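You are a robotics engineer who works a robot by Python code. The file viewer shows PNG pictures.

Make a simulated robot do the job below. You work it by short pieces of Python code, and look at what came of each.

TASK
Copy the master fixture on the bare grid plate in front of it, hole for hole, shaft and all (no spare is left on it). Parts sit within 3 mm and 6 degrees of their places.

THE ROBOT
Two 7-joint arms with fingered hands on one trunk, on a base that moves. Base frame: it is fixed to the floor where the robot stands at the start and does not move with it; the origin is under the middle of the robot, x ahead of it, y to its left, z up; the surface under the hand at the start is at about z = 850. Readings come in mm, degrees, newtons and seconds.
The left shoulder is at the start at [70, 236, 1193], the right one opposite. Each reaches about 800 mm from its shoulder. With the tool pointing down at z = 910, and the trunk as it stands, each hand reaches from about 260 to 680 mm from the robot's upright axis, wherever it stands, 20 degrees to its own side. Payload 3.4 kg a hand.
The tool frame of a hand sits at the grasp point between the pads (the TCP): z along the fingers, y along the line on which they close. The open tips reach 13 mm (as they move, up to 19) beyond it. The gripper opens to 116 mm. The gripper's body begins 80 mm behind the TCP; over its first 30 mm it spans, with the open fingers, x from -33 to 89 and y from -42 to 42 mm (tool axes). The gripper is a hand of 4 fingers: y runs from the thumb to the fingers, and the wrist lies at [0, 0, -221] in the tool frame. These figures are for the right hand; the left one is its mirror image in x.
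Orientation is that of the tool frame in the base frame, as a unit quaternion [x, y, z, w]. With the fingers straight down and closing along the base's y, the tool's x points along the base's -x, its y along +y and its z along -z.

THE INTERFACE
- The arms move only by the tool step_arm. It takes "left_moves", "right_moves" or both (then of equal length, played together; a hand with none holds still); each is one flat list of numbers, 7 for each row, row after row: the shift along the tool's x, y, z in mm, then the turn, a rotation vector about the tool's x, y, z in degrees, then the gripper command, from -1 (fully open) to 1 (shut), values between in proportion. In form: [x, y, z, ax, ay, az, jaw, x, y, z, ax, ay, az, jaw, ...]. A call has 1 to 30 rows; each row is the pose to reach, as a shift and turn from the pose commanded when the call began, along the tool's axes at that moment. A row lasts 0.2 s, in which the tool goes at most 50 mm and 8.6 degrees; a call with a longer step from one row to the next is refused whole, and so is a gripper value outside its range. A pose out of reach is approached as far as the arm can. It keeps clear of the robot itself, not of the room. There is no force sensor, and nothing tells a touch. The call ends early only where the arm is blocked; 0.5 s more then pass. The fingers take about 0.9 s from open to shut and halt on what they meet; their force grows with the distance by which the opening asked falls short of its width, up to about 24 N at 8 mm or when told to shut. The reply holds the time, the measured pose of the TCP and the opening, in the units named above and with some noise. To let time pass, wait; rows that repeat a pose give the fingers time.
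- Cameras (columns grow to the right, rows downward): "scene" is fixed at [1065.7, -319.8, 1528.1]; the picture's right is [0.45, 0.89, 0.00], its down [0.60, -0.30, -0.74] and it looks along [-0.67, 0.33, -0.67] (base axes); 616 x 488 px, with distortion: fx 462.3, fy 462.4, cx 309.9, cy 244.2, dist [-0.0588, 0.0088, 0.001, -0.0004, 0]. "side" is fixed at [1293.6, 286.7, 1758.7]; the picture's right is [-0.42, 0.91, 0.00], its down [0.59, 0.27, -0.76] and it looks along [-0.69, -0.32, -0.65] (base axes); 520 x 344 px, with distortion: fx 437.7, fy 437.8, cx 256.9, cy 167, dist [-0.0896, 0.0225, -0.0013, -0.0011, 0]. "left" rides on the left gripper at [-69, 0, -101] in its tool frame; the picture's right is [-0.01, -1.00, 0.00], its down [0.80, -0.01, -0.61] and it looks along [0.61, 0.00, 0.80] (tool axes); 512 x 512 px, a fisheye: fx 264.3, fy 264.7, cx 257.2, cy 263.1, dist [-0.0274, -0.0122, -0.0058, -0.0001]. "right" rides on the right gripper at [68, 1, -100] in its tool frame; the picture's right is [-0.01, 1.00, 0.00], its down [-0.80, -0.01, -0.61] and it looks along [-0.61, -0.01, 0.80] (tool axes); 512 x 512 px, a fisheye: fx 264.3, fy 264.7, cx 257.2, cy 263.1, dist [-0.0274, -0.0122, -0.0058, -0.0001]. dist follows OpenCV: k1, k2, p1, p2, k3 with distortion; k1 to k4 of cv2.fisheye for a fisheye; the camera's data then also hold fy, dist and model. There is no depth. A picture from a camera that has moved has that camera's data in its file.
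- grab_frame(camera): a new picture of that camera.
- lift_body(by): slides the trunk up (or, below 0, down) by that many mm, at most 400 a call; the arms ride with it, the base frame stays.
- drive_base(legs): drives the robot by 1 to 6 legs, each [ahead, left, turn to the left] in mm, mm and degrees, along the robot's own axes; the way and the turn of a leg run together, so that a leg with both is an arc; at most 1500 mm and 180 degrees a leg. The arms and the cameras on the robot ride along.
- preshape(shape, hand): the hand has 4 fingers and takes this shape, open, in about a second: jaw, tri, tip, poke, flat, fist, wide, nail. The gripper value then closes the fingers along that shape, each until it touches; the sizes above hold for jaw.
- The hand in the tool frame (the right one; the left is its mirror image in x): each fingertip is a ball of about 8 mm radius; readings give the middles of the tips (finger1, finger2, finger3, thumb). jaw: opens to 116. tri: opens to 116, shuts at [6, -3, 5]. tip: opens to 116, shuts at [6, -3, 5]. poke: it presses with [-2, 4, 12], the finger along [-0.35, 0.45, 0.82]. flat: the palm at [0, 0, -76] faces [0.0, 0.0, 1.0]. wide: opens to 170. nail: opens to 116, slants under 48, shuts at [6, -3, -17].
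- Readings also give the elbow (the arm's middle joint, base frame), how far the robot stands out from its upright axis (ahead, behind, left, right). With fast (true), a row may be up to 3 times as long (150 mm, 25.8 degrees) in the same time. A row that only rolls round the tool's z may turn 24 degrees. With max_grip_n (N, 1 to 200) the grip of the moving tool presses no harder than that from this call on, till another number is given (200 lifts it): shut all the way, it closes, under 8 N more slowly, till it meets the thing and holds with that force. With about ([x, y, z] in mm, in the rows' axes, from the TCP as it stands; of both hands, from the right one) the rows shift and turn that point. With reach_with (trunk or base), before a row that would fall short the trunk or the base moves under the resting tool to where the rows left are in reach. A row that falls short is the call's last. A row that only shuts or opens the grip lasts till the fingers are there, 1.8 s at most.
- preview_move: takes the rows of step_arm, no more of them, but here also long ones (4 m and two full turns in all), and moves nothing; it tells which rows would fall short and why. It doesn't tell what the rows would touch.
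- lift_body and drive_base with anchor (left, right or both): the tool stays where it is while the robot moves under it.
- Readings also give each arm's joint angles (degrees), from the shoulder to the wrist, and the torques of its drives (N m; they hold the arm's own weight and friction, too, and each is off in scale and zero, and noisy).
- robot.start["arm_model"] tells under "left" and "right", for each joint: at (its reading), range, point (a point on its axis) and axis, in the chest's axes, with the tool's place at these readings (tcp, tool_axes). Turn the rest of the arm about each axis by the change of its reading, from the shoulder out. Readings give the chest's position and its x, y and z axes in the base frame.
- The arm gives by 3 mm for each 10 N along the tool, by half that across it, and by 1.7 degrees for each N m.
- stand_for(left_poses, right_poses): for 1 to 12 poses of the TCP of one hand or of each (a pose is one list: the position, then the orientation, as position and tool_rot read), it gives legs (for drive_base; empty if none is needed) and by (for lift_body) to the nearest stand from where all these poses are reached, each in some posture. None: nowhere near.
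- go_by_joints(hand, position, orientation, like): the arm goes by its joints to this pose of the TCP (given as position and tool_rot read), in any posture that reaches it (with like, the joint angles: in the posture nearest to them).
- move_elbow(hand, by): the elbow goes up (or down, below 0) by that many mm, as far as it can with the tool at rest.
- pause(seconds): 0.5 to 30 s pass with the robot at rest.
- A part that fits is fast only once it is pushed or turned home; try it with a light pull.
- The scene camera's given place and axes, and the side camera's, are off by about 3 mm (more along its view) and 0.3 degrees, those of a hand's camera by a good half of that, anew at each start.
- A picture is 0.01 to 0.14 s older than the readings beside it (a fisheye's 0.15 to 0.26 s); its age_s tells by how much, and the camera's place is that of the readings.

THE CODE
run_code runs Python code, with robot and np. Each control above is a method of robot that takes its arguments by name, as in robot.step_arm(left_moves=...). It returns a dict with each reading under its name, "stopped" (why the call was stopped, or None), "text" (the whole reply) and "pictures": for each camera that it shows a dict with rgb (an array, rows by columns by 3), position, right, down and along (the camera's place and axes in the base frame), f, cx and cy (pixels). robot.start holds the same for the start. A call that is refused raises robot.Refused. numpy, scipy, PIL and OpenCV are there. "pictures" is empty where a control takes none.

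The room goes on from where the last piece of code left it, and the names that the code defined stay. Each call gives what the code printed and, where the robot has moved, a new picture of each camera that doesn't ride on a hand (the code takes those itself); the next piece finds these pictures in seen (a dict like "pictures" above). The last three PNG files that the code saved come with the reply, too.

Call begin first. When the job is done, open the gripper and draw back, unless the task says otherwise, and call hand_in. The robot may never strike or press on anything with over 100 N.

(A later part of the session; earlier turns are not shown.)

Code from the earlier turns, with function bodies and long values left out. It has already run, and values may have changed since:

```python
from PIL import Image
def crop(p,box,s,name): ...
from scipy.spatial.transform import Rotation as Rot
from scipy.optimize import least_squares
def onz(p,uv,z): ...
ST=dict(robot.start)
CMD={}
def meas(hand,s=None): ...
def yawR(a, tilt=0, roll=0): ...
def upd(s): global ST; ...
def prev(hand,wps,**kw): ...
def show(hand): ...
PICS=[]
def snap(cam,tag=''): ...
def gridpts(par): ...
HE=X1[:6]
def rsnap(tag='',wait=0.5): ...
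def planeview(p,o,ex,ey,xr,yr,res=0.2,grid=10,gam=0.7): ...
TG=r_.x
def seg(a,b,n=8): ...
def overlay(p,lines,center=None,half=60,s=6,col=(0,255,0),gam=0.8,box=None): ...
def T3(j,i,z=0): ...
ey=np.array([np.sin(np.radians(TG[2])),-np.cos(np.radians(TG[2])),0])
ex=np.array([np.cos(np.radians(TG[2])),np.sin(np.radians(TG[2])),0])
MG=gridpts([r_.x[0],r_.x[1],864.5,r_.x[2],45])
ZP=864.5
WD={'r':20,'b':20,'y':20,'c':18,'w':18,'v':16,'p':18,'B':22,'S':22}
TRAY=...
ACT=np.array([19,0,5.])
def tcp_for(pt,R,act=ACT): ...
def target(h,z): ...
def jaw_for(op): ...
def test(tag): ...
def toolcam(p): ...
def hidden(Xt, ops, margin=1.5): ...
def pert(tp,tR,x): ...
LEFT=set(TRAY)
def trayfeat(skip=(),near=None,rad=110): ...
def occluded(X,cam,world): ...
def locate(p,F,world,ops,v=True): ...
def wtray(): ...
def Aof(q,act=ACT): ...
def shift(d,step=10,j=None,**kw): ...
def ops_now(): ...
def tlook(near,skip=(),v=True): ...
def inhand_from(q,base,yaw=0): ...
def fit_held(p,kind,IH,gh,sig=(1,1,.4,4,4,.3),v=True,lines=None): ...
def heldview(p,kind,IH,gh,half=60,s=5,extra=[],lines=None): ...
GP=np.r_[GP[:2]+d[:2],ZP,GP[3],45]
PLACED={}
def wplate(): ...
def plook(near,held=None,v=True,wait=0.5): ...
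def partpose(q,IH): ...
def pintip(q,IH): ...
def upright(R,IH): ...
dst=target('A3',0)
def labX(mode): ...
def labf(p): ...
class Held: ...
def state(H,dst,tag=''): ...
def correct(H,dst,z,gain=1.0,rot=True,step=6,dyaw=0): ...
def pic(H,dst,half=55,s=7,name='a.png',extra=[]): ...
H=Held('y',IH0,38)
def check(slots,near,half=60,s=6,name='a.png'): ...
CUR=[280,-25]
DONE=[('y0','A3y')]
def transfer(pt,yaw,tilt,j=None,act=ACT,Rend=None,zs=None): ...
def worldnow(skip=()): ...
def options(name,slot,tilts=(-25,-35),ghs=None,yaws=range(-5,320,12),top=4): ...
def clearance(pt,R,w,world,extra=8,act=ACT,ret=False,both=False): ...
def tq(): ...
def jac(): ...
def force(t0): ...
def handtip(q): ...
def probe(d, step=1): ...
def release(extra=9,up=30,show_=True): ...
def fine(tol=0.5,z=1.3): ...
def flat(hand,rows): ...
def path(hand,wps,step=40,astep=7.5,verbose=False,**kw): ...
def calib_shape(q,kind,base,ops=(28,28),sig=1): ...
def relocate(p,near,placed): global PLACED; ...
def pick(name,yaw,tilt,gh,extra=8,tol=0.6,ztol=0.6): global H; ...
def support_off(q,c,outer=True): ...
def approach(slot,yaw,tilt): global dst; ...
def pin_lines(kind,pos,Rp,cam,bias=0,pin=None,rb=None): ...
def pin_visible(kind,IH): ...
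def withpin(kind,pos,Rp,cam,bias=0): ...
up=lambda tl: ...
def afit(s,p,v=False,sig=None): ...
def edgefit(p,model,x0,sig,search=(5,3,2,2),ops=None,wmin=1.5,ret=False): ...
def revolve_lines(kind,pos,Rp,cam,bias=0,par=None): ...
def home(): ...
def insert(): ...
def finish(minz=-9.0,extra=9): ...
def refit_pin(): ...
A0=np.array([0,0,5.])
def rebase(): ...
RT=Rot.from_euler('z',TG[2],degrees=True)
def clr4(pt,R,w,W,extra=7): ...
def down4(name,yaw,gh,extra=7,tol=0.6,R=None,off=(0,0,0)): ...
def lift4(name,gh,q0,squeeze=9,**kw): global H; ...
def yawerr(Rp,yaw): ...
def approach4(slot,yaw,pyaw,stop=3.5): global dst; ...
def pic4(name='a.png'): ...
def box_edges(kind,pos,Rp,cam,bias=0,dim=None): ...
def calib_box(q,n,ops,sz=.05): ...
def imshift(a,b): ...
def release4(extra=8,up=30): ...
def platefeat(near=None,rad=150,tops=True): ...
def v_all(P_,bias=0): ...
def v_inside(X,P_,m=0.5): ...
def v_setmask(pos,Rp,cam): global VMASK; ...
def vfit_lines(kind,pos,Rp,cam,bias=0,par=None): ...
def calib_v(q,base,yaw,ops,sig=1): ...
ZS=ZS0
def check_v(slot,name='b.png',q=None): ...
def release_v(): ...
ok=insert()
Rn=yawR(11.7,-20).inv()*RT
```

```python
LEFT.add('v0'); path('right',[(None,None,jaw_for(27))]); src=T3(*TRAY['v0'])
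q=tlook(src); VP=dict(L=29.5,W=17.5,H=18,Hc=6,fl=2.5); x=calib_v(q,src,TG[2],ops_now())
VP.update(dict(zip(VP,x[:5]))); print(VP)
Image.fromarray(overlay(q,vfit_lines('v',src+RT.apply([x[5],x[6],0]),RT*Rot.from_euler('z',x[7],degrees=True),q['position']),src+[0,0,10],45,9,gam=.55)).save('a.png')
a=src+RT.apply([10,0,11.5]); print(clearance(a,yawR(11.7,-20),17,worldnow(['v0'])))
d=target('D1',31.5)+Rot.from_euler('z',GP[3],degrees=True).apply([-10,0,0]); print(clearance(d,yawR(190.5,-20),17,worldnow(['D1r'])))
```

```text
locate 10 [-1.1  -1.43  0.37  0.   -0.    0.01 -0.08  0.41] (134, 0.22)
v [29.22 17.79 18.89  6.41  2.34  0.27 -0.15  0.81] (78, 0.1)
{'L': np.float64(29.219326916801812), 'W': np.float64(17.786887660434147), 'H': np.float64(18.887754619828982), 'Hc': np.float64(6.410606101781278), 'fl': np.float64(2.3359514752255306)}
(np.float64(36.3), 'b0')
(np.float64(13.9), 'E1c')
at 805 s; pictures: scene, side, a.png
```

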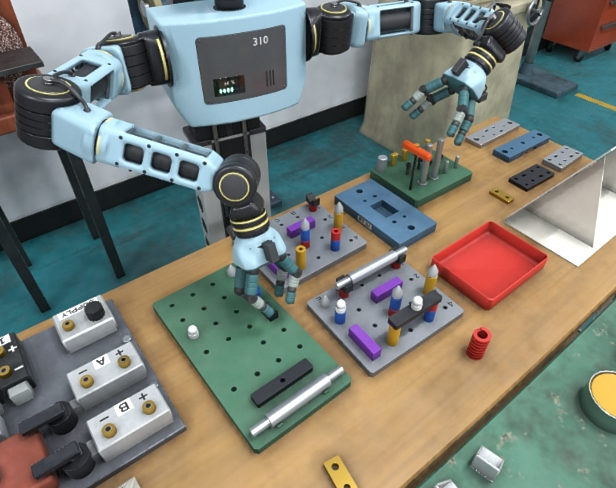

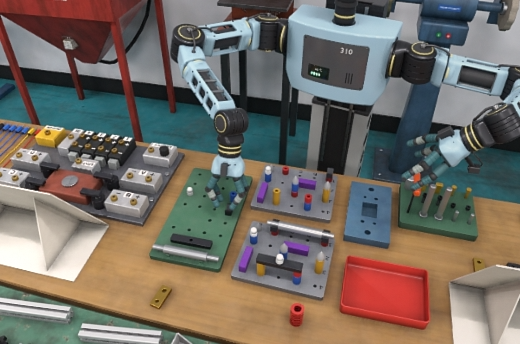

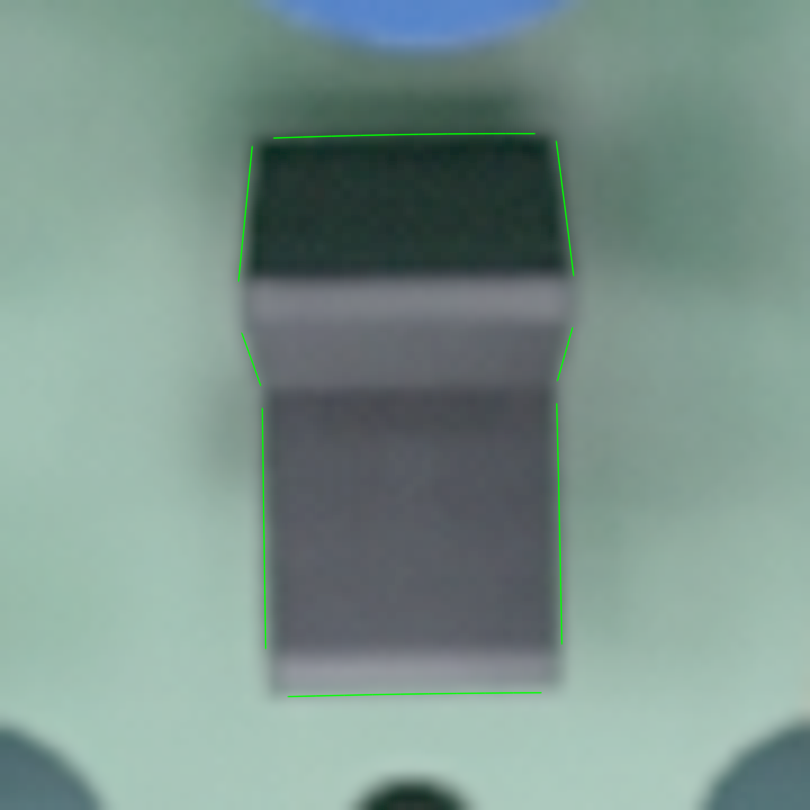

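```python
WD['v']=17.8; name='v0'; gh=11.3; off=RT.apply([10,0,0]); a=src+off+[0,0,gh]
shift(a+[0,0,16]-Aof(q),10); q=tlook(src,v=False); e=Aof(q)-a; print('above',e)
shift(-e*[.7,.7,1]+[0,0,1.2],5)
for i in range(3):
    q=tlook(src,v=False); e=Aof(q)-a; print('  at',e)
    if np.abs(e[:2]).max()<.6 and abs(e[2])<.7: break
    shift(-e*.75)
q0=q; path('right',[(None,None,jaw_for(8.5))]*2)
qg=tlook(src,skip=[name],v=False); print('gripped',Aof(qg)-a,ST['right_fingertips'])
H=Held('v',inhand_from(qg,src,TG[2]+.8),gh,lines=vfit_lines,sig=(1.5,1.5,.06,1.5,2,.3,3)); H.name=name; v_setmask(*H.IH0,HE[:3])
shift([0,0,6],2); p1=rsnap('held')
ims=[heldview(p,'v',H.IH0,gh,50,5,lines=vfit_lines) for p in(q0,qg,p1)]
Image.fromarray(np.hstack(ims)).save('c.png'); print(ST['right_fingertips'])
```

```text
above [-0.59  0.17 15.87]
  at [-0.2   0.53  1.89]
  at [0.18 0.76 0.82]
  at [0.31 0.36 0.62]
gripped [ 0.43 -0.45 -0.02] [[18.4, 14.1, 3.7], [-18.8, 5.4, 0.9], [-19.0, -5.4, 1.4], [17.8, -14.3, 3.7]]
[[19.4, 14.5, 5.3], [-19.2, 7.7, 2.4], [-18.8, -7.3, 2.1], [17.8, -14.3, 3.7]]
at 813 s; pictures: scene, side, c.png
```

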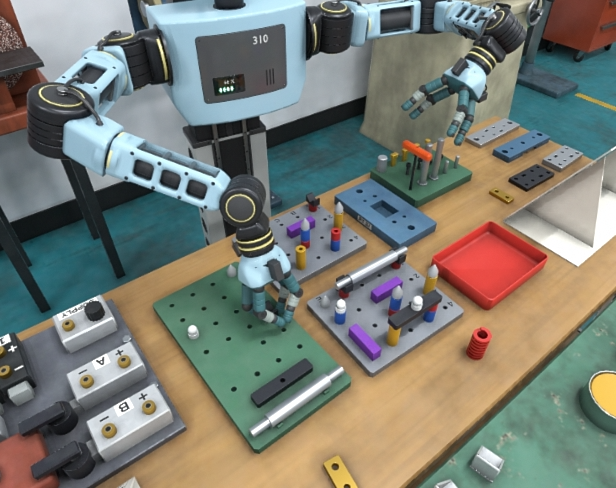

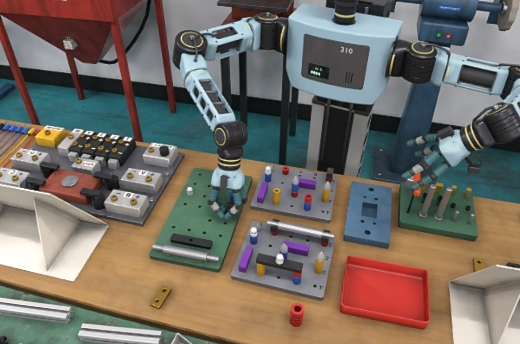

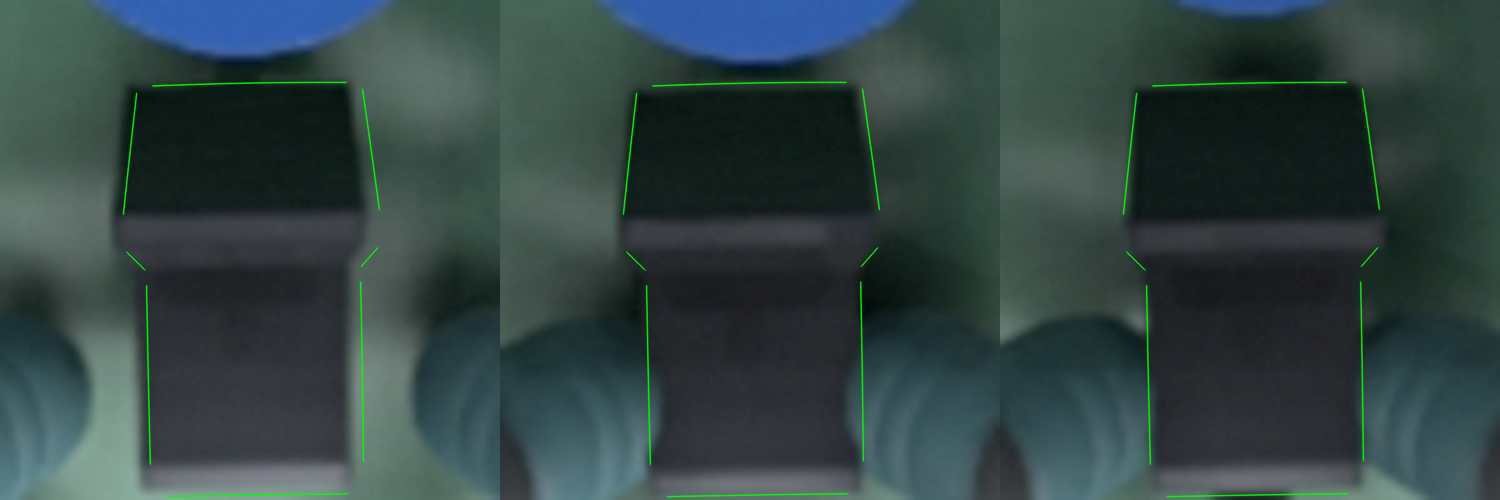

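```python
shift([0,0,8],3); shift([0,0,25],12); LEFT.discard('v0')
p=rsnap('held'); H.fit(p,v=True); print(H.g(),H.dz,np.degrees((H.IH0[1].inv()*H.IH[1]).as_rotvec())); H.rs=0.4
Image.fromarray(heldview(p,'v',H.IH,gh,55,7,lines=vfit_lines)).save('c.png')
dy=-yawerr(yawR(190.5,-20)*H.IH[1],GP[3]); print(dy)
approach('D1v',190.5+dy,-20); print('yaw err',yawerr(H.Rp,GP[3]))
```

```text
held [ 0.06  0.   -0.01  0.09  0.52 -0.16  0.04] (62, 0.15)
[-0.46  0.04 -0.03] -1.0720907460020594 [-1.48 -2.48 -0.37]
-0.45829954171861687
clearance (np.float64(12.5), 'E1c')
 tip [ 1.48  0.06 16.7 ] tilt [0.02 0.27] free dz 0.00 hand z 37.53 cmd [-10.71  -1.32  37.83]
  support off [0.24 0.43 0.06] (35, 0.26)
 tip [ 0.94 -0.81  6.42] tilt [0.1 0.1] free dz 0.00 hand z 27.24 cmd [-12.2   -1.48  28.11]
 tip [1.01 0.4  4.01] tilt [0.12 0.19] free dz 0.00 hand z 24.83 cmd [-12.96  -0.84  25.19]
yaw err -0.3801085395444943
at 826 s; pictures: scene, side, c.png, a.png
```

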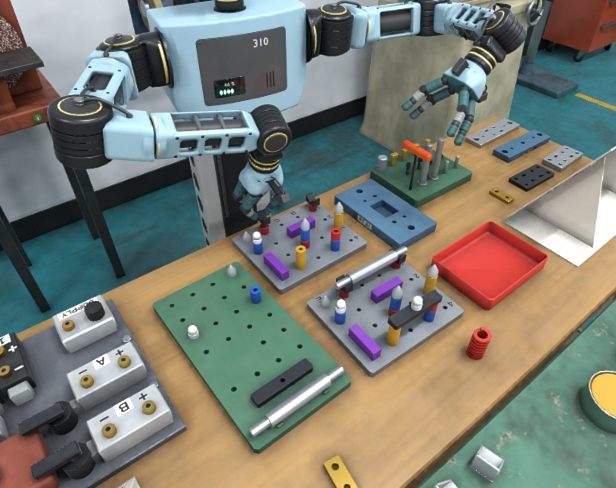

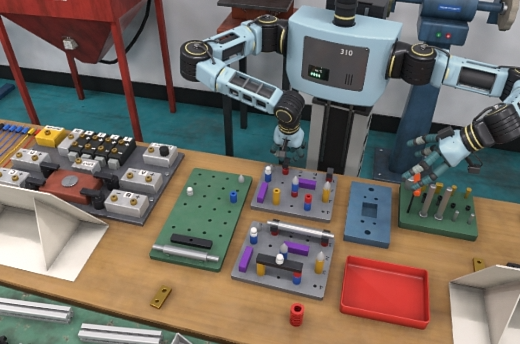

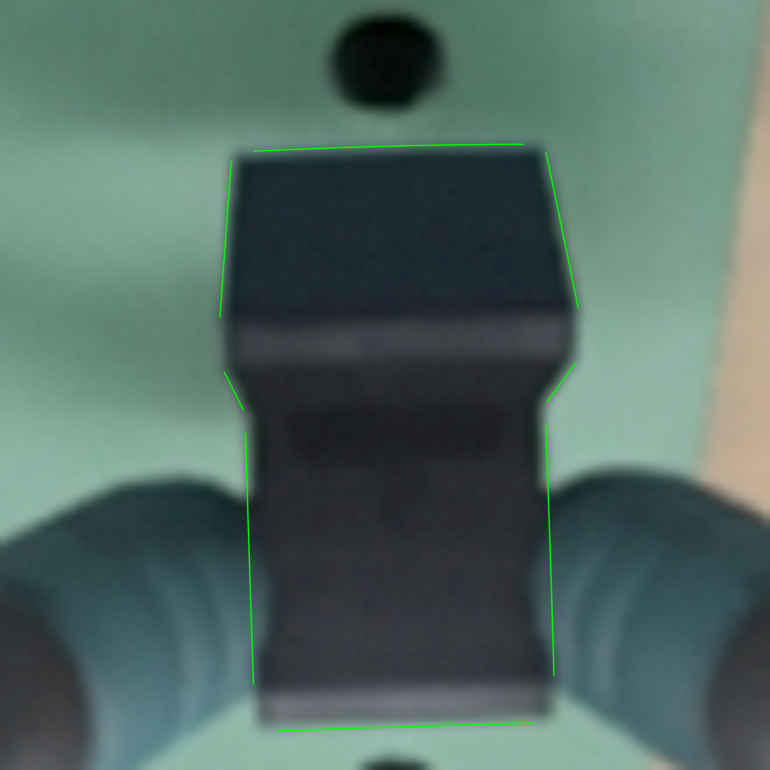

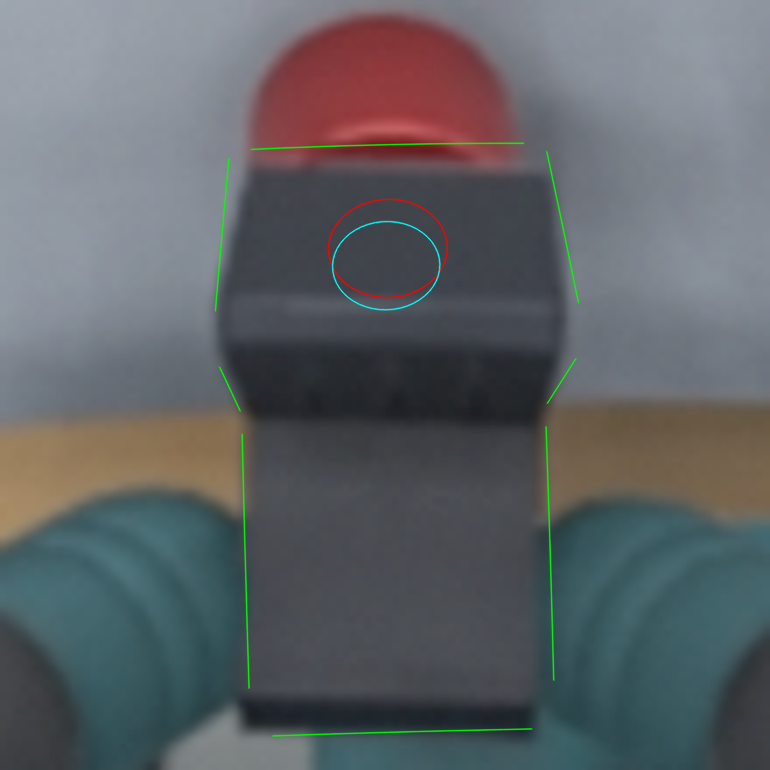

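```python
def v_lines2(kind,pos,Rp,cam,bias=0):
    L=vfit_lines(kind,pos,Rp,cam,bias); M=Rp.as_matrix(); s=np.sign(((cam-pos)@M)[0]); w=VP['W']/2-1.5
    for x,z in((s*(VP['L']/2-.1),VP['H']-.1),(s*(VP['L']/2-VP['fl']),VP['H']),(-s*(VP['L']/2-VP['fl']),VP['H'])):
        L.append(pos+seg([x,-w,z],[x,w,z],12)@M.T)
    return L
def fitv(p,ih,sig=(1,1,.15,3,5,.2,3)):
    piv=np.array([10,0,11.3])
    for rep in range(2):
        pos,Rp=ih
        def pose(x):
            g=pos+Rp.apply(piv+x[:3]); R2=Rp*Rot.from_rotvec(np.radians([x[3],x[4],x[6]])); return g-R2.apply(piv),R2
        x,info=edgefit(p,lambda x:v_lines2('v',*pose(x),HE[:3],x[5]),np.zeros(7),sig,ops=ops_now()); ih=pose(x)
    d=H.IH0[1].inv().apply(ih[0]+ih[1].apply(piv)-H.IH0[0])-piv
    print('  pivot shift',d,'turn',np.degrees((H.IH0[1].inv()*ih[1]).as_rotvec()),info); return ih
seqp=[H_ for H_ in PICS if H_['tag']=='held'][-2:]+[p for p in PICS if p['tag']=='plate'][-3:]
ih=H.IH0; ims=[]
for p in seqp:
    ih=fitv(p,ih); ims.append(overlay(toolcam(p),v_lines2('v',*ih,HE[:3]),box=(222,130,298,240),s=4,gam=.6))
Image.fromarray(np.hstack(ims)).save('a.png')
print(pintip(H.q,ih)-dst,np.degrees(partpose(H.q,ih)[1].apply([0,0,1])),yawerr(partpose(H.q,ih)[1],GP[3]),ST['right_fingertips'])
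```

```text
pivot shift [-1.01 -0.29 -0.1 ] turn [-1.38  2.52 -0.94] (83, 0.42)
  pivot shift [ 0.08 -0.04 -0.27] turn [-1.46 -3.06 -0.43] (97, 0.15)
  pivot shift [-1.1  -0.7  -0.42] turn [ 2.15 -7.12 -1.37] (95, 0.23)
  pivot shift [-1.11 -0.41 -0.47] turn [ 1.18 -7.2  -1.02] (93, 0.21)
  pivot shift [-1.   -0.57 -0.54] turn [ 1.99 -7.36 -1.54] (95, 0.23)
[-1.97 -1.14  2.36] [ 4.17  4.14 56.99] -1.7438585557507338 [[19.0, 14.6, 4.5], [-18.6, 6.9, 2.2], [-18.8, -6.9, 1.7], [18.9, -14.7, 5.3]]
at 826 s; pictures: a.png
```

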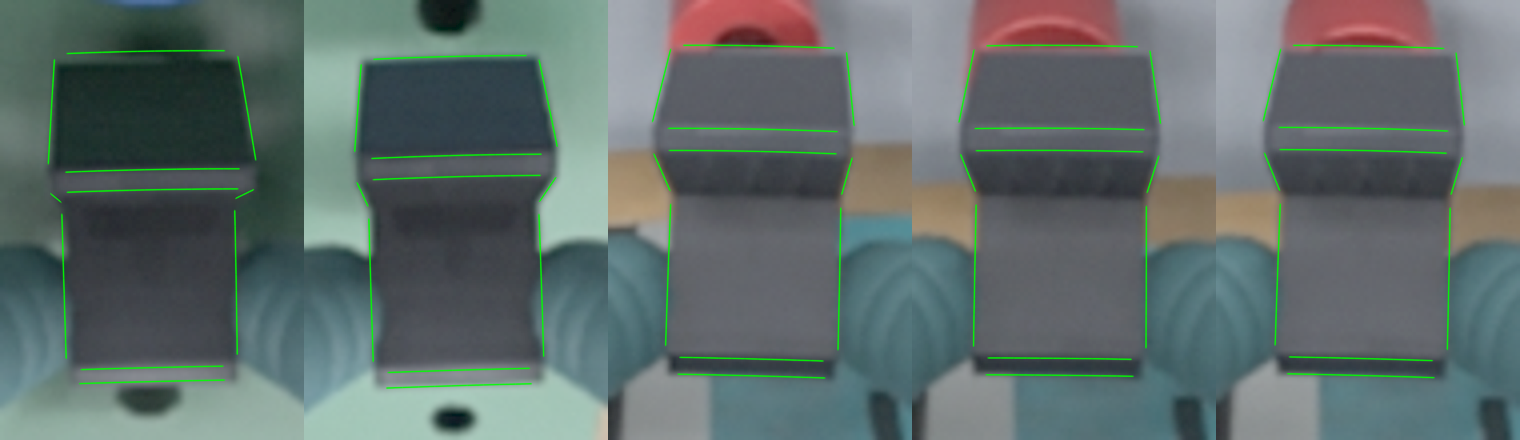

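```python
H.IH=H.anchor=ih
R=upright(CMD['right'][1],ih); R=Rot.from_euler('z',-yawerr(R*ih[1],GP[3]),degrees=True)*R
shift([0,0,20],10)
path('right',[(tcp_for(dst+[30,0,130],R,ih[0]),R,None,20)],astep=3)
tgt=dst+[30,0,130]; lp=tgt+125*np.array([np.cos(np.radians(100.5)),np.sin(np.radians(100.5)),0])+[0,0,5]
t=prev('left',[(lp+[0,60,40],yawR(100.5,45),None),(lp,yawR(100.5,45),None)]); print(t)
if 'every row' in t:
    path('left',[(lp+[0,60,40],yawR(100.5,45),None),(lp,yawR(100.5,45),None)],step=30)
    p=rsnap('held'); LV=snap('left'); ih=fitv(p,ih)
    tp,tR=meas('right'); b=tp+tR.apply(ih[0]); Rp=tR*ih[1]; print(np.degrees(Rp.apply([0,0,1])))
    e1=np.array([np.cos(np.radians(10.5)),np.sin(np.radians(10.5)),0])
    Image.fromarray(np.hstack([planeview(LV,b,e1,[0,0,-1],(-35,35),(-40,20),0.1,grid=5),overlay(toolcam(p),v_lines2('v',*ih,HE[:3]),box=(215,130,305,250),s=5,gam=.6)])).save('a.png')
```

```text
left hand would fall short: row 5, 6 (row 5: joint 4 at its end (1 is at the shoulder); short by 38.0 mm and 0.0 degrees; the last pose is in reach with the trunk moved by 50.0 mm; with reach_with the robot looks for a place from which the rows are in reach)
left fingertips at the last pose, as now bent (base frame): [[269.0, 63.0, 1003.0], [274.0, 37.0, 1030.0], [404.0, 61.0, 1030.0], [399.0, 87.0, 1004.0]]
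at 829 s; pictures: scene, side
```

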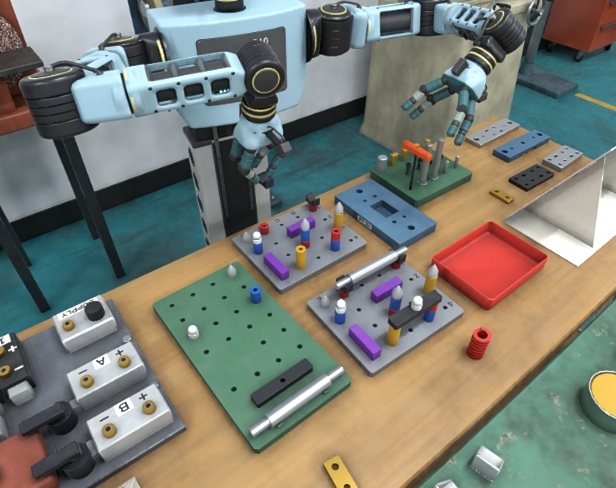

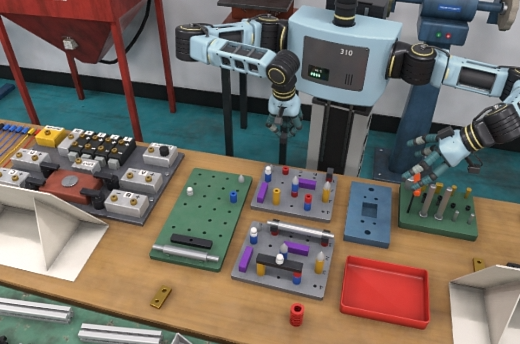

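```python
tgt=np.array([435,0,1025.]); path('right',[(tcp_for(tgt,R,ih[0]),R,None,20)])
lp=np.array([412,135,1005.])
t=prev('left',[(lp+[0,60,40],yawR(100.5,45),None),(lp,yawR(100.5,45),None)]); print(t)
if 'every row' in t:
    path('left',[(lp+[0,60,40],yawR(100.5,45),None),(lp,yawR(100.5,45),None)],step=30)
    p=rsnap('held'); LV=snap('left'); ih=fitv(p,ih)
    tp,tR=meas('right'); b=tp+tR.apply(ih[0]); Rp=tR*ih[1]; print(np.degrees(Rp.apply([0,0,1])))
    e1=np.array([np.cos(np.radians(10.5)),np.sin(np.radians(10.5)),0])
    Image.fromarray(np.hstack([planeview(LV,b,e1,[0,0,-1],(-35,35),(-40,20),0.1,grid=5)[:600],overlay(toolcam(p),v_lines2('v',*ih,HE[:3]),box=(215,130,305,250),s=5,gam=.6)])).save('a.png')
```

```text
every row is in reach
left fingertips at the last pose, as now bent (base frame): [[343.0, 132.0, 989.0], [348.0, 106.0, 1016.0], [478.0, 130.0, 1016.0], [473.0, 156.0, 989.0]]
  pivot shift [-0.23 -0.18 -0.49] turn [-0.3  -9.76 -0.4 ] (92, 0.19)
[ 2.64 -1.54 57.21]
at 833 s; pictures: scene, side, a.png
```

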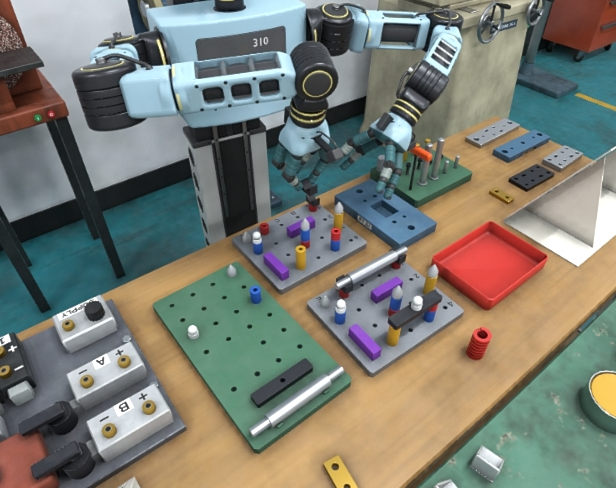

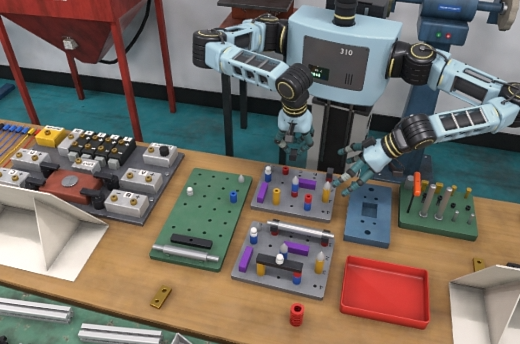

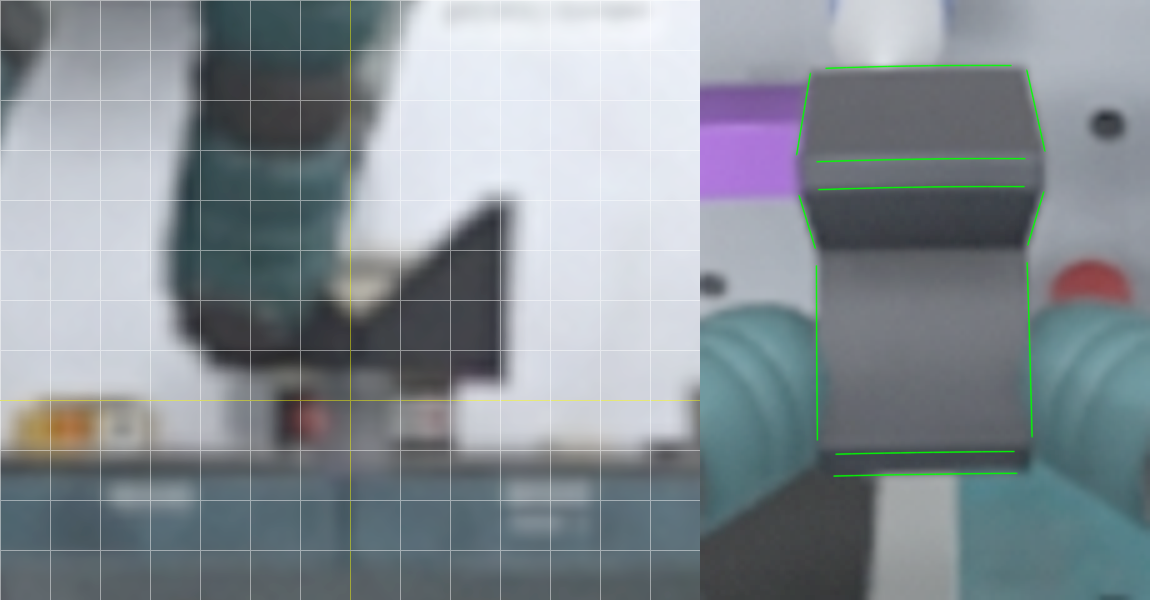

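```python
path('left',[(lp+[0,70,50],None,None),([400,300,1090],yawR(95,45),None)],step=35)
H.IH=ih; H.ih_ref=ih
def hfit(p,v=False,sig=None):
    H.IH=fitv(p,H.ih_ref,sig=(.5,.6,.08,1.5,2,.2,1.5)); H.dz=0; return H.IH
H.fit=hfit; H.lines=v_lines2
R=upright(CMD['right'][1],ih); R=Rot.from_euler('z',-yawerr(R*ih[1],GP[3]),degrees=True)*R
print(clearance(dst+R.apply(ACT-ih[0]),R,17.8,worldnow(['D1r'])))
path('right',[(tcp_for(dst+[0,0,130],R,ih[0]),R,None,25),(tcp_for(dst+[0,0,27],R,ih[0]),R,None,15)])
state(H,dst); print(yawerr(H.Rp,GP[3])); pic(H,dst,name='c.png'); H.ih_ref=H.IH
correct(H,dst,7,dyaw=-yawerr(H.Rp,GP[3])); state(H,dst); print(yawerr(H.Rp,GP[3])); pic(H,dst);
```

```text
(np.float64(15.3), 'E1c')
  pivot shift [-0.48 -0.66 -0.58] turn [  0.61 -13.14  -0.46] (97, 0.24)
 tip [ 0.4   0.62 15.85] tilt [2.96 1.52] free dz 0.00 hand z 38.09 cmd [-10.54  -1.45  38.67]
-0.18844025884271787
  pivot shift [-0.34 -0.67 -0.58] turn [  0.55 -13.61  -0.6 ] (93, 0.16)
 tip [-1.02 -0.92  6.99] tilt [0.69 0.01] free dz 0.00 hand z 28.80 cmd [-12.07  -2.69  29.25]
-0.191839066186418
at 840 s; pictures: scene, side, c.png, a.png
```

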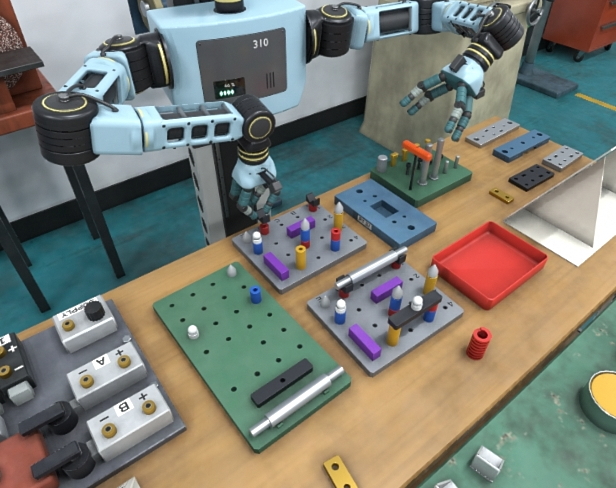

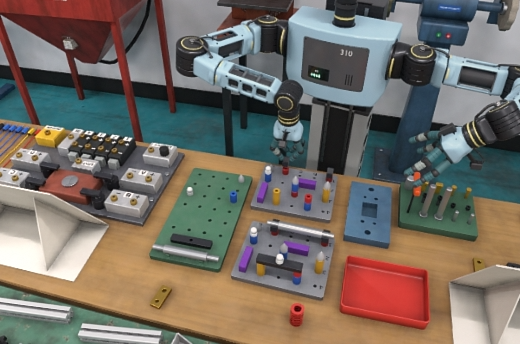

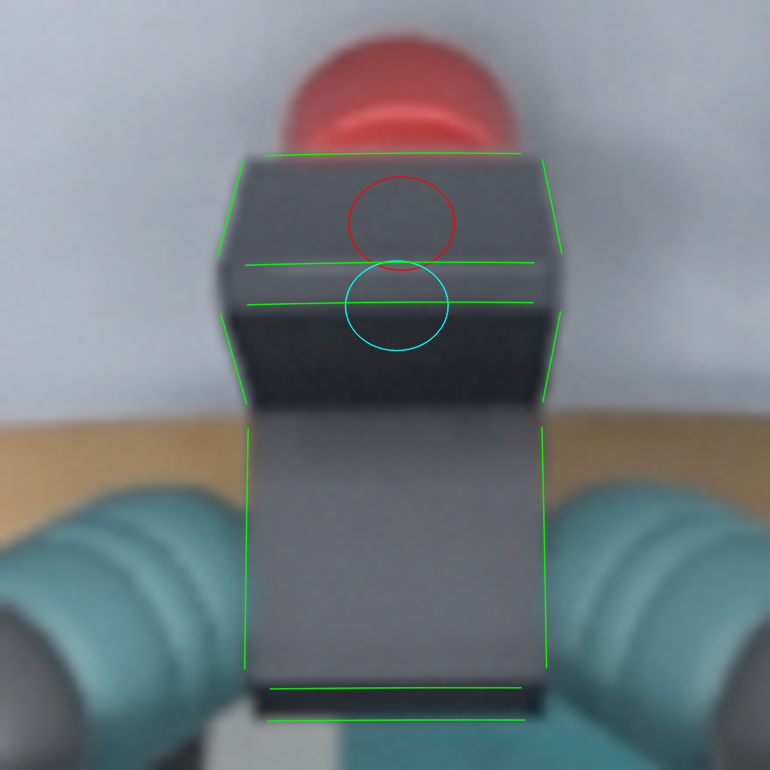

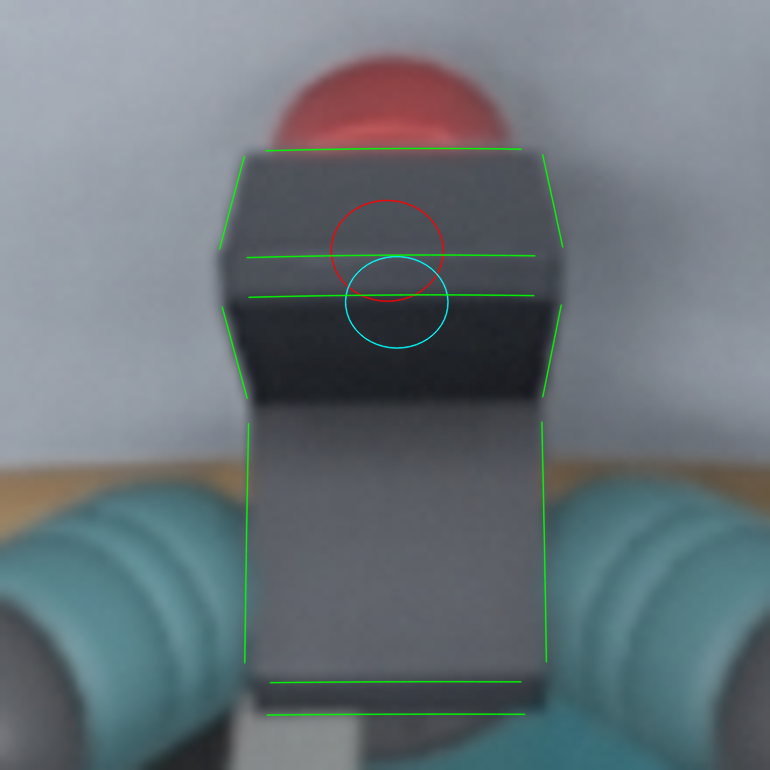

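```python
H.ih_ref=H.IH; correct(H,dst,3,gain=.8); state(H,dst); H.ih_ref=H.IH
correct(H,dst,1.3,gain=.7,rot=False); state(H,dst); H.ih_ref=H.IH
if np.abs(H.tip[:2]).max()>.6: correct(H,dst,1.3,gain=.6,rot=False); state(H,dst); H.ih_ref=H.IH
H.t0=tq(); H.ref=H.q
t,F,sh=probe(H.tip[2]+1.5); H.fit(H.q); print(pintip(H.q,H.IH)-dst); H.ih_ref=H.IH
t,F,sh=probe(2); H.fit(H.q); print(pintip(H.q,H.IH)-dst,np.degrees(partpose(H.q,H.IH)[1].apply([0,0,1]))); H.ih_ref=H.IH; pic(H,dst);
```

```text
pivot shift [-0.34 -0.39 -0.61] turn [  0.5  -13.54  -0.37] (96, 0.15)
 tip [ 0.72 -0.02  2.33] tilt [-0.05 -0.2 ] free dz 0.00 hand z 24.03 cmd [-11.51  -1.95  25.14]
  pivot shift [-0.32 -0.37 -0.63] turn [  0.39 -13.58  -0.34] (94, 0.18)
 tip [-0.21 -0.3   1.66] tilt [ 0.   -0.29] free dz 0.00 hand z 23.40 cmd [-12.02  -1.94  24.11]
  depth [-0.77 -0.15 -1.38] force [ 0.12 -0.06 -0.15] shift in hand px [0.25 0.25]
  pivot shift [-0.3  -0.33 -0.66] turn [  0.26 -12.85  -0.24] (93, 0.16)
[-0.52 -0.07 -1.29]
  depth [ 0.01  0.38 -2.45] force [ 0.14 -0.01  0.12] shift in hand px [0.25 0.  ]
  pivot shift [-0.31 -0.3  -0.69] turn [  0.63 -13.48  -0.19] (94, 0.18)
[-0.18  0.17 -2.59] [-0.13 -0.06 57.3 ]
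at 845 s; pictures: scene, side, a.png
```

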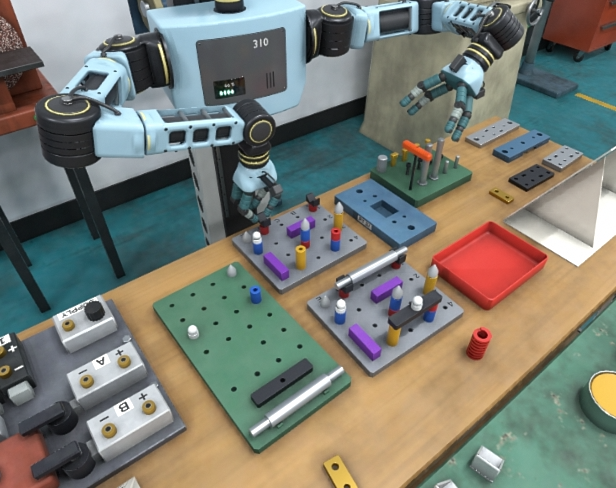

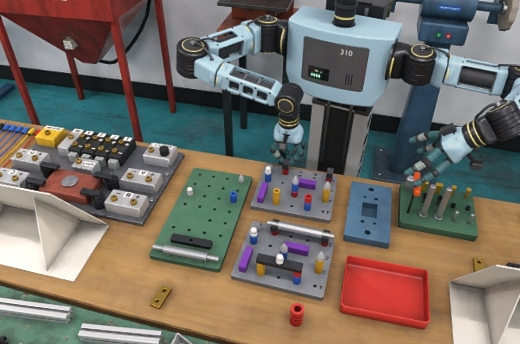

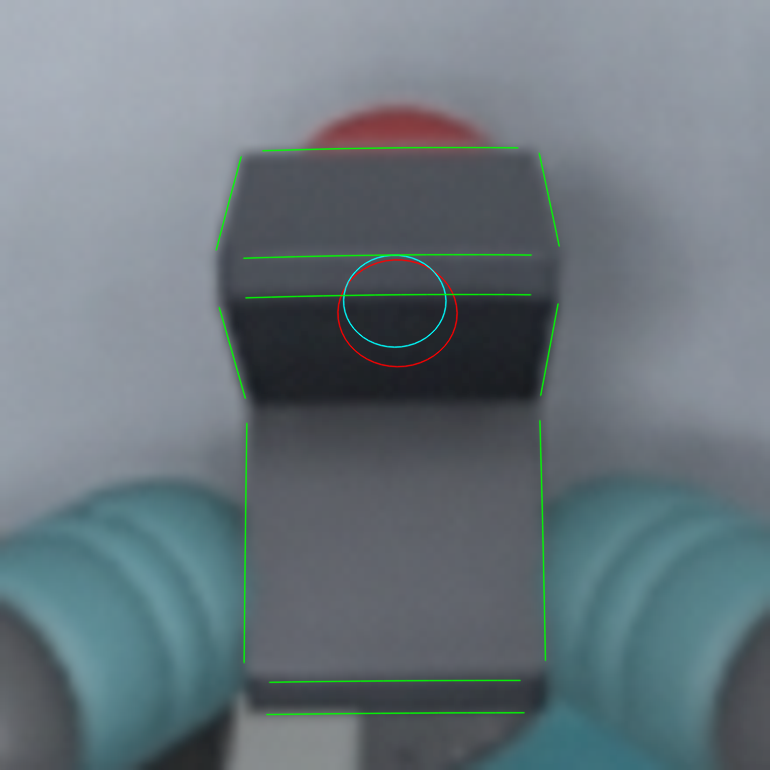

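```python
for d in(4,3,1):
    t,F,sh=probe(d,1.5); H.fit(H.q); H.ih_ref=H.IH; tp_=pintip(H.q,H.IH)-dst; print(tp_,np.degrees(partpose(H.q,H.IH)[1].apply([0,0,1]))[:2],yawerr(partpose(H.q,H.IH)[1],GP[3]))
    if F[2]>2.5: break
if tp_[2]<-8.8:
    shift([0,0,0.4]); path('right',[(None,None,jaw_for(28))]); PLACED['D1v']=dst; DONE.append(('v0','D1v')); shift([0,0,30],10); check_v('D1v')
```

```text
depth [-0.8  -0.12 -7.87] force [ 0.34 -0.05 -0.05] shift in hand px [-0.25  0.25]
  pivot shift [-0.3  -0.31 -0.71] turn [  0.48 -13.29  -0.29] (90, 0.22)
[-0.75 -0.05 -7.86] [-0.3  -0.26] 0.11228218364507825
  depth [-0.43 -0.05 -9.96] force [0.11 0.2  2.82] shift in hand px [0.25 0.75]
  pivot shift [-0.06 -0.24 -0.67] turn [  0.33 -12.62  -0.12] (90, 0.14)
[-0.42 -0.04 -9.85] [-1.04 -0.51] 0.20961111087132167
  locate 9 [ 1.16  0.32 -0.31 -0.   -0.    0.03  0.    0.08] (78, 0.16)
  held [-0.53 -0.07  0.44 -0.    0.04 -0.02  0.06] (78, 0.13)
D1v seat [-0.51 -0.16  0.44] yaw err 0.061290344114723894
at 851 s; pictures: scene, side, b.png
```

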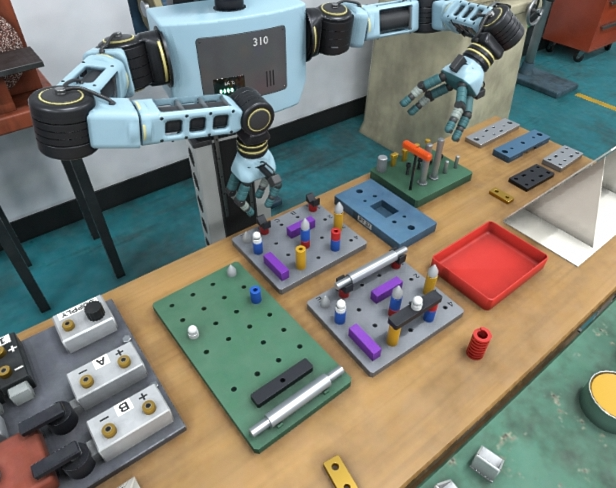

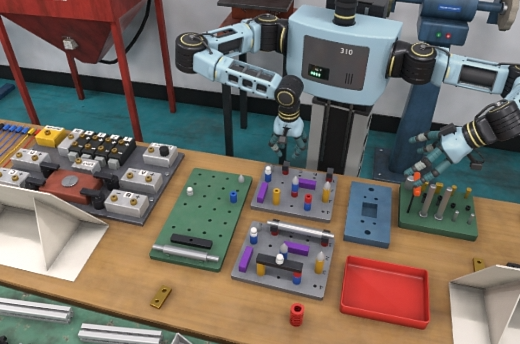

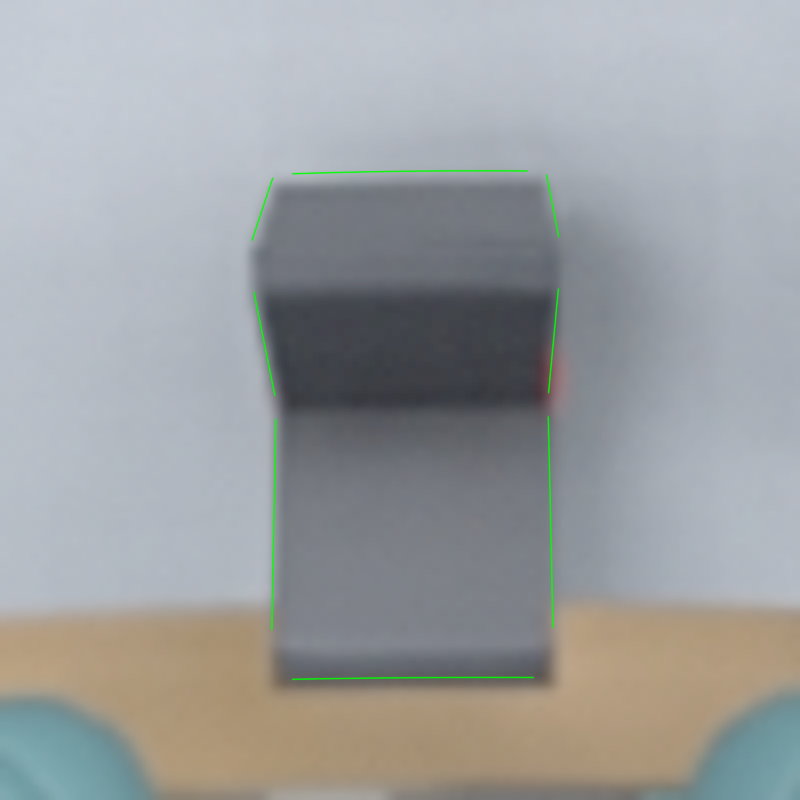

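```python
CUR[:]=[190,-7]
mc=(MG['A1']+MG['D1'])/2; print(mc)
transfer(np.array([mc[0]-70,mc[1]-10,ZP+140]),188.4,0,jaw_for(100),act=A0,zs=ZP+152); MS=rsnap('mastershaft'); show('right')
free=['A2','A4','B1','B3','C1','C4','D2','D3']
crop(MS,(60,0,452,300),3.5,'a.png')
```

```text
[552.46  72.89 864.5 ]
right pos [ 484.4   62.  1008.6] err [ 1.94 -0.89 -0.9 ] rot err [-0.01  0.11 -0.02] open 101.1 q [99.5, 1.7, -94.2, 72.1, -79.8, 89.2, -28.4]
at 854 s; pictures: scene, side, a.png
```

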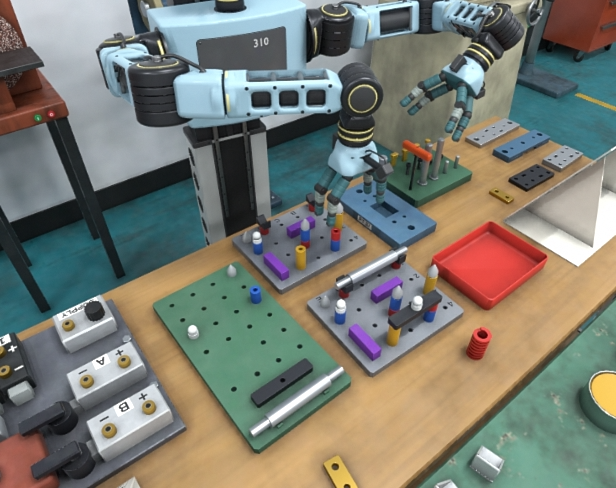

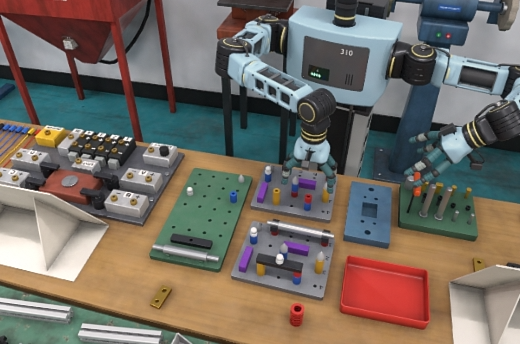

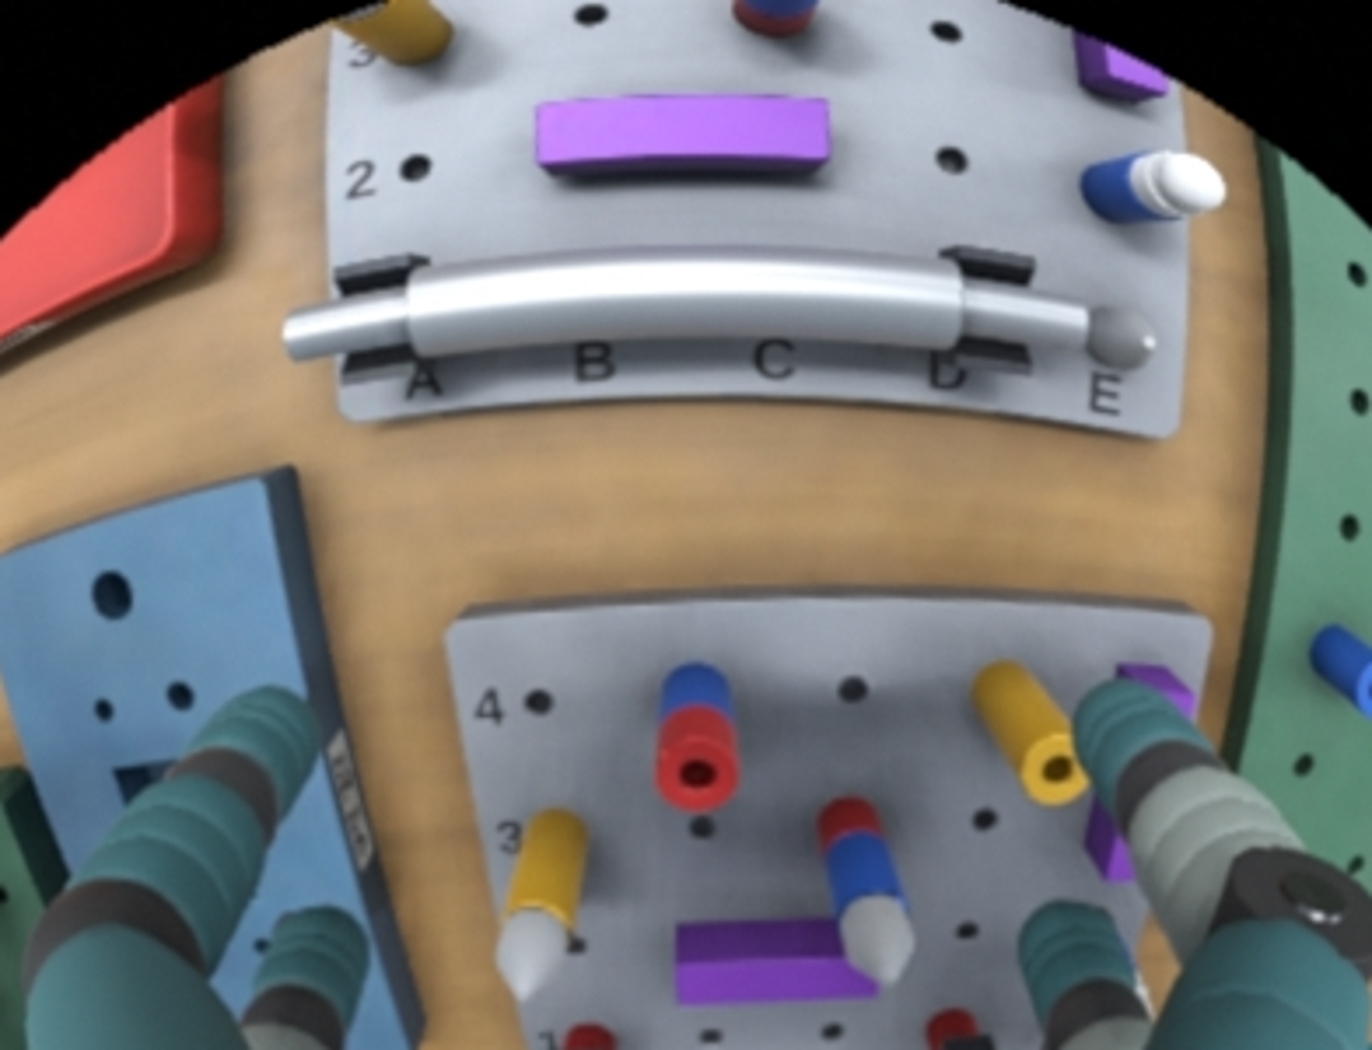

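```python
k35=lambda u,v:(60+(u+.5)/3.5-.5,(v+.5)/3.5-.5)
hs={'A2':(415,167),'D2':(952,160),'B3':(591,14),'D3':(946,31)}
MHn={k:onz(MS,k35(*v),ZP)[0] for k,v in hs.items()}
r_=least_squares(lambda x:np.concatenate([gridpts([x[0],x[1],ZP,x[2],45])[k]-MHn[k] for k in MHn]),[542,139,9]); print(r_.x,np.abs(r_.fun).max())
MG2=gridpts([r_.x[0],r_.x[1],ZP,r_.x[2],45]); my=np.radians(r_.x[2]); mc=(MG2['A1']+MG2['D1'])/2
exm=np.array([np.cos(my),np.sin(my),0]); eym=np.array([np.sin(my),-np.cos(my),0])
Image.fromarray(np.vstack([planeview(MS,mc+[0,0,z],eym,-exm,(-100,100),(-25,25),0.13,grid=5) for z in(38,44)])).save('a.png')
```

```text
[549.17 141.21   8.5 ] 0.28610837875095285
at 854 s; pictures: a.png
```

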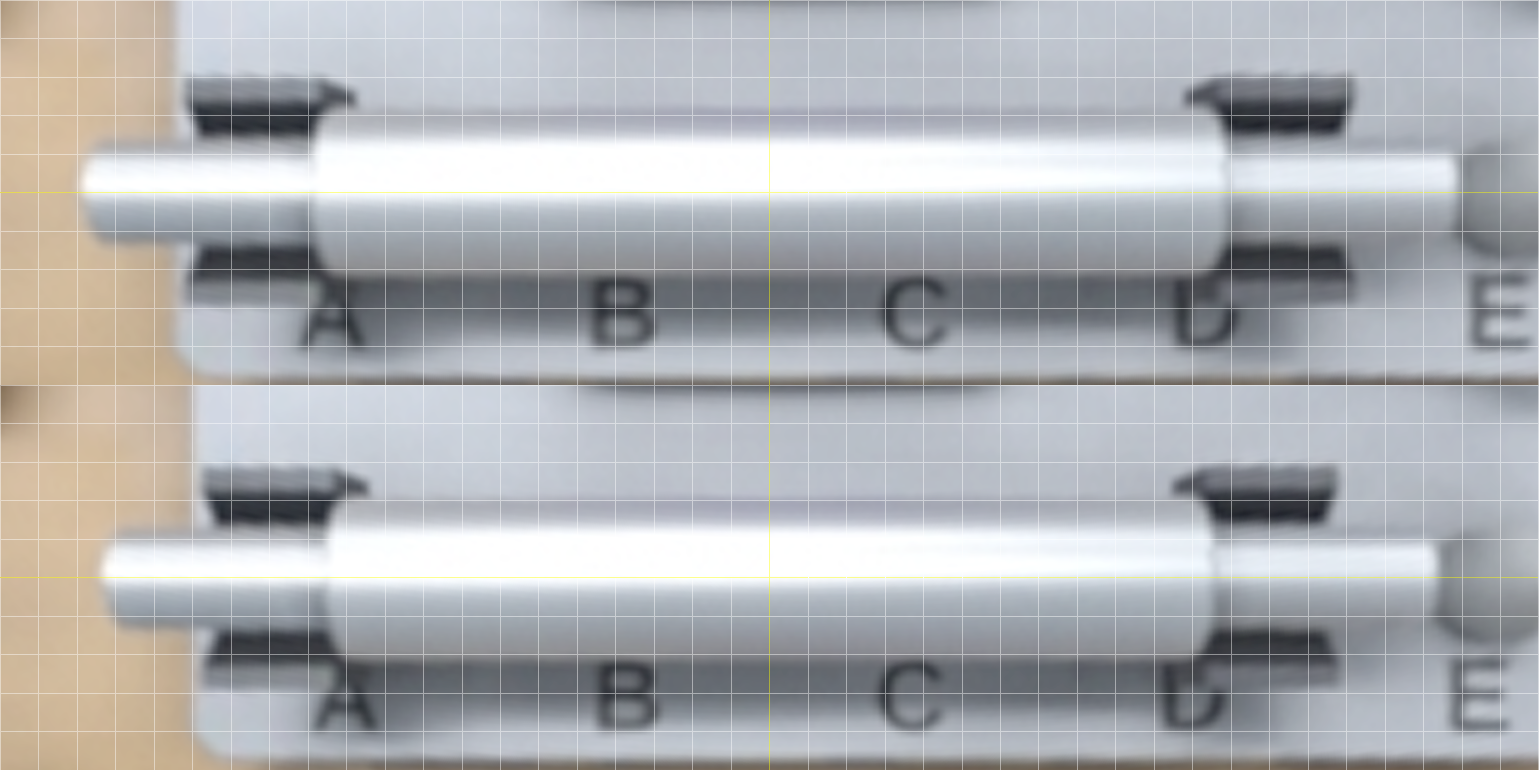

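```python
transfer(np.array([520,-170,ZP+130]),191.7,0,jaw_for(60),act=A0,zs=ZP+152)
s=upd(robot.drive_base(legs=[[130,0,0]])); rebase(); BX=140; print(s['stopped'],ST['robot x, y, heading'],ST['chest position'])
def tlook2(near,skip=(),v=True):
    F=trayfeat(skip,near,170)
    for n in('p0','p1'):
        if n not in LEFT: F+=[(T3(*TRAY[n])+RT.apply([0,s_*22.5,0]),4.) for s_ in(1,-1)]
    return locate(rsnap('tray'),F,wtray(),ops_now(),v)
q=tlook2(T3(5,1.5)); CMD['right']=(q['tool'][0],CMD['right'][1]); SV=q
o=T3(6.5,1.5)
Image.fromarray(np.vstack([planeview(q,o+[0,0,z],ey,-ex,(-100,100),(-42,42),0.13,grid=5) for z in(12,20)])).save('a.png')
print(q['position']-o)
```

```text
None [140.2, -1.4, 0.1] [143.7, 1.5, 1186.8]
  locate 14 [-0.23 -1.36  0.23 -0.   -0.    0.02  0.07  0.26] (254, 0.19)
[  2.3   15.4  233.98]
at 859 s; pictures: scene, side, a.png
```

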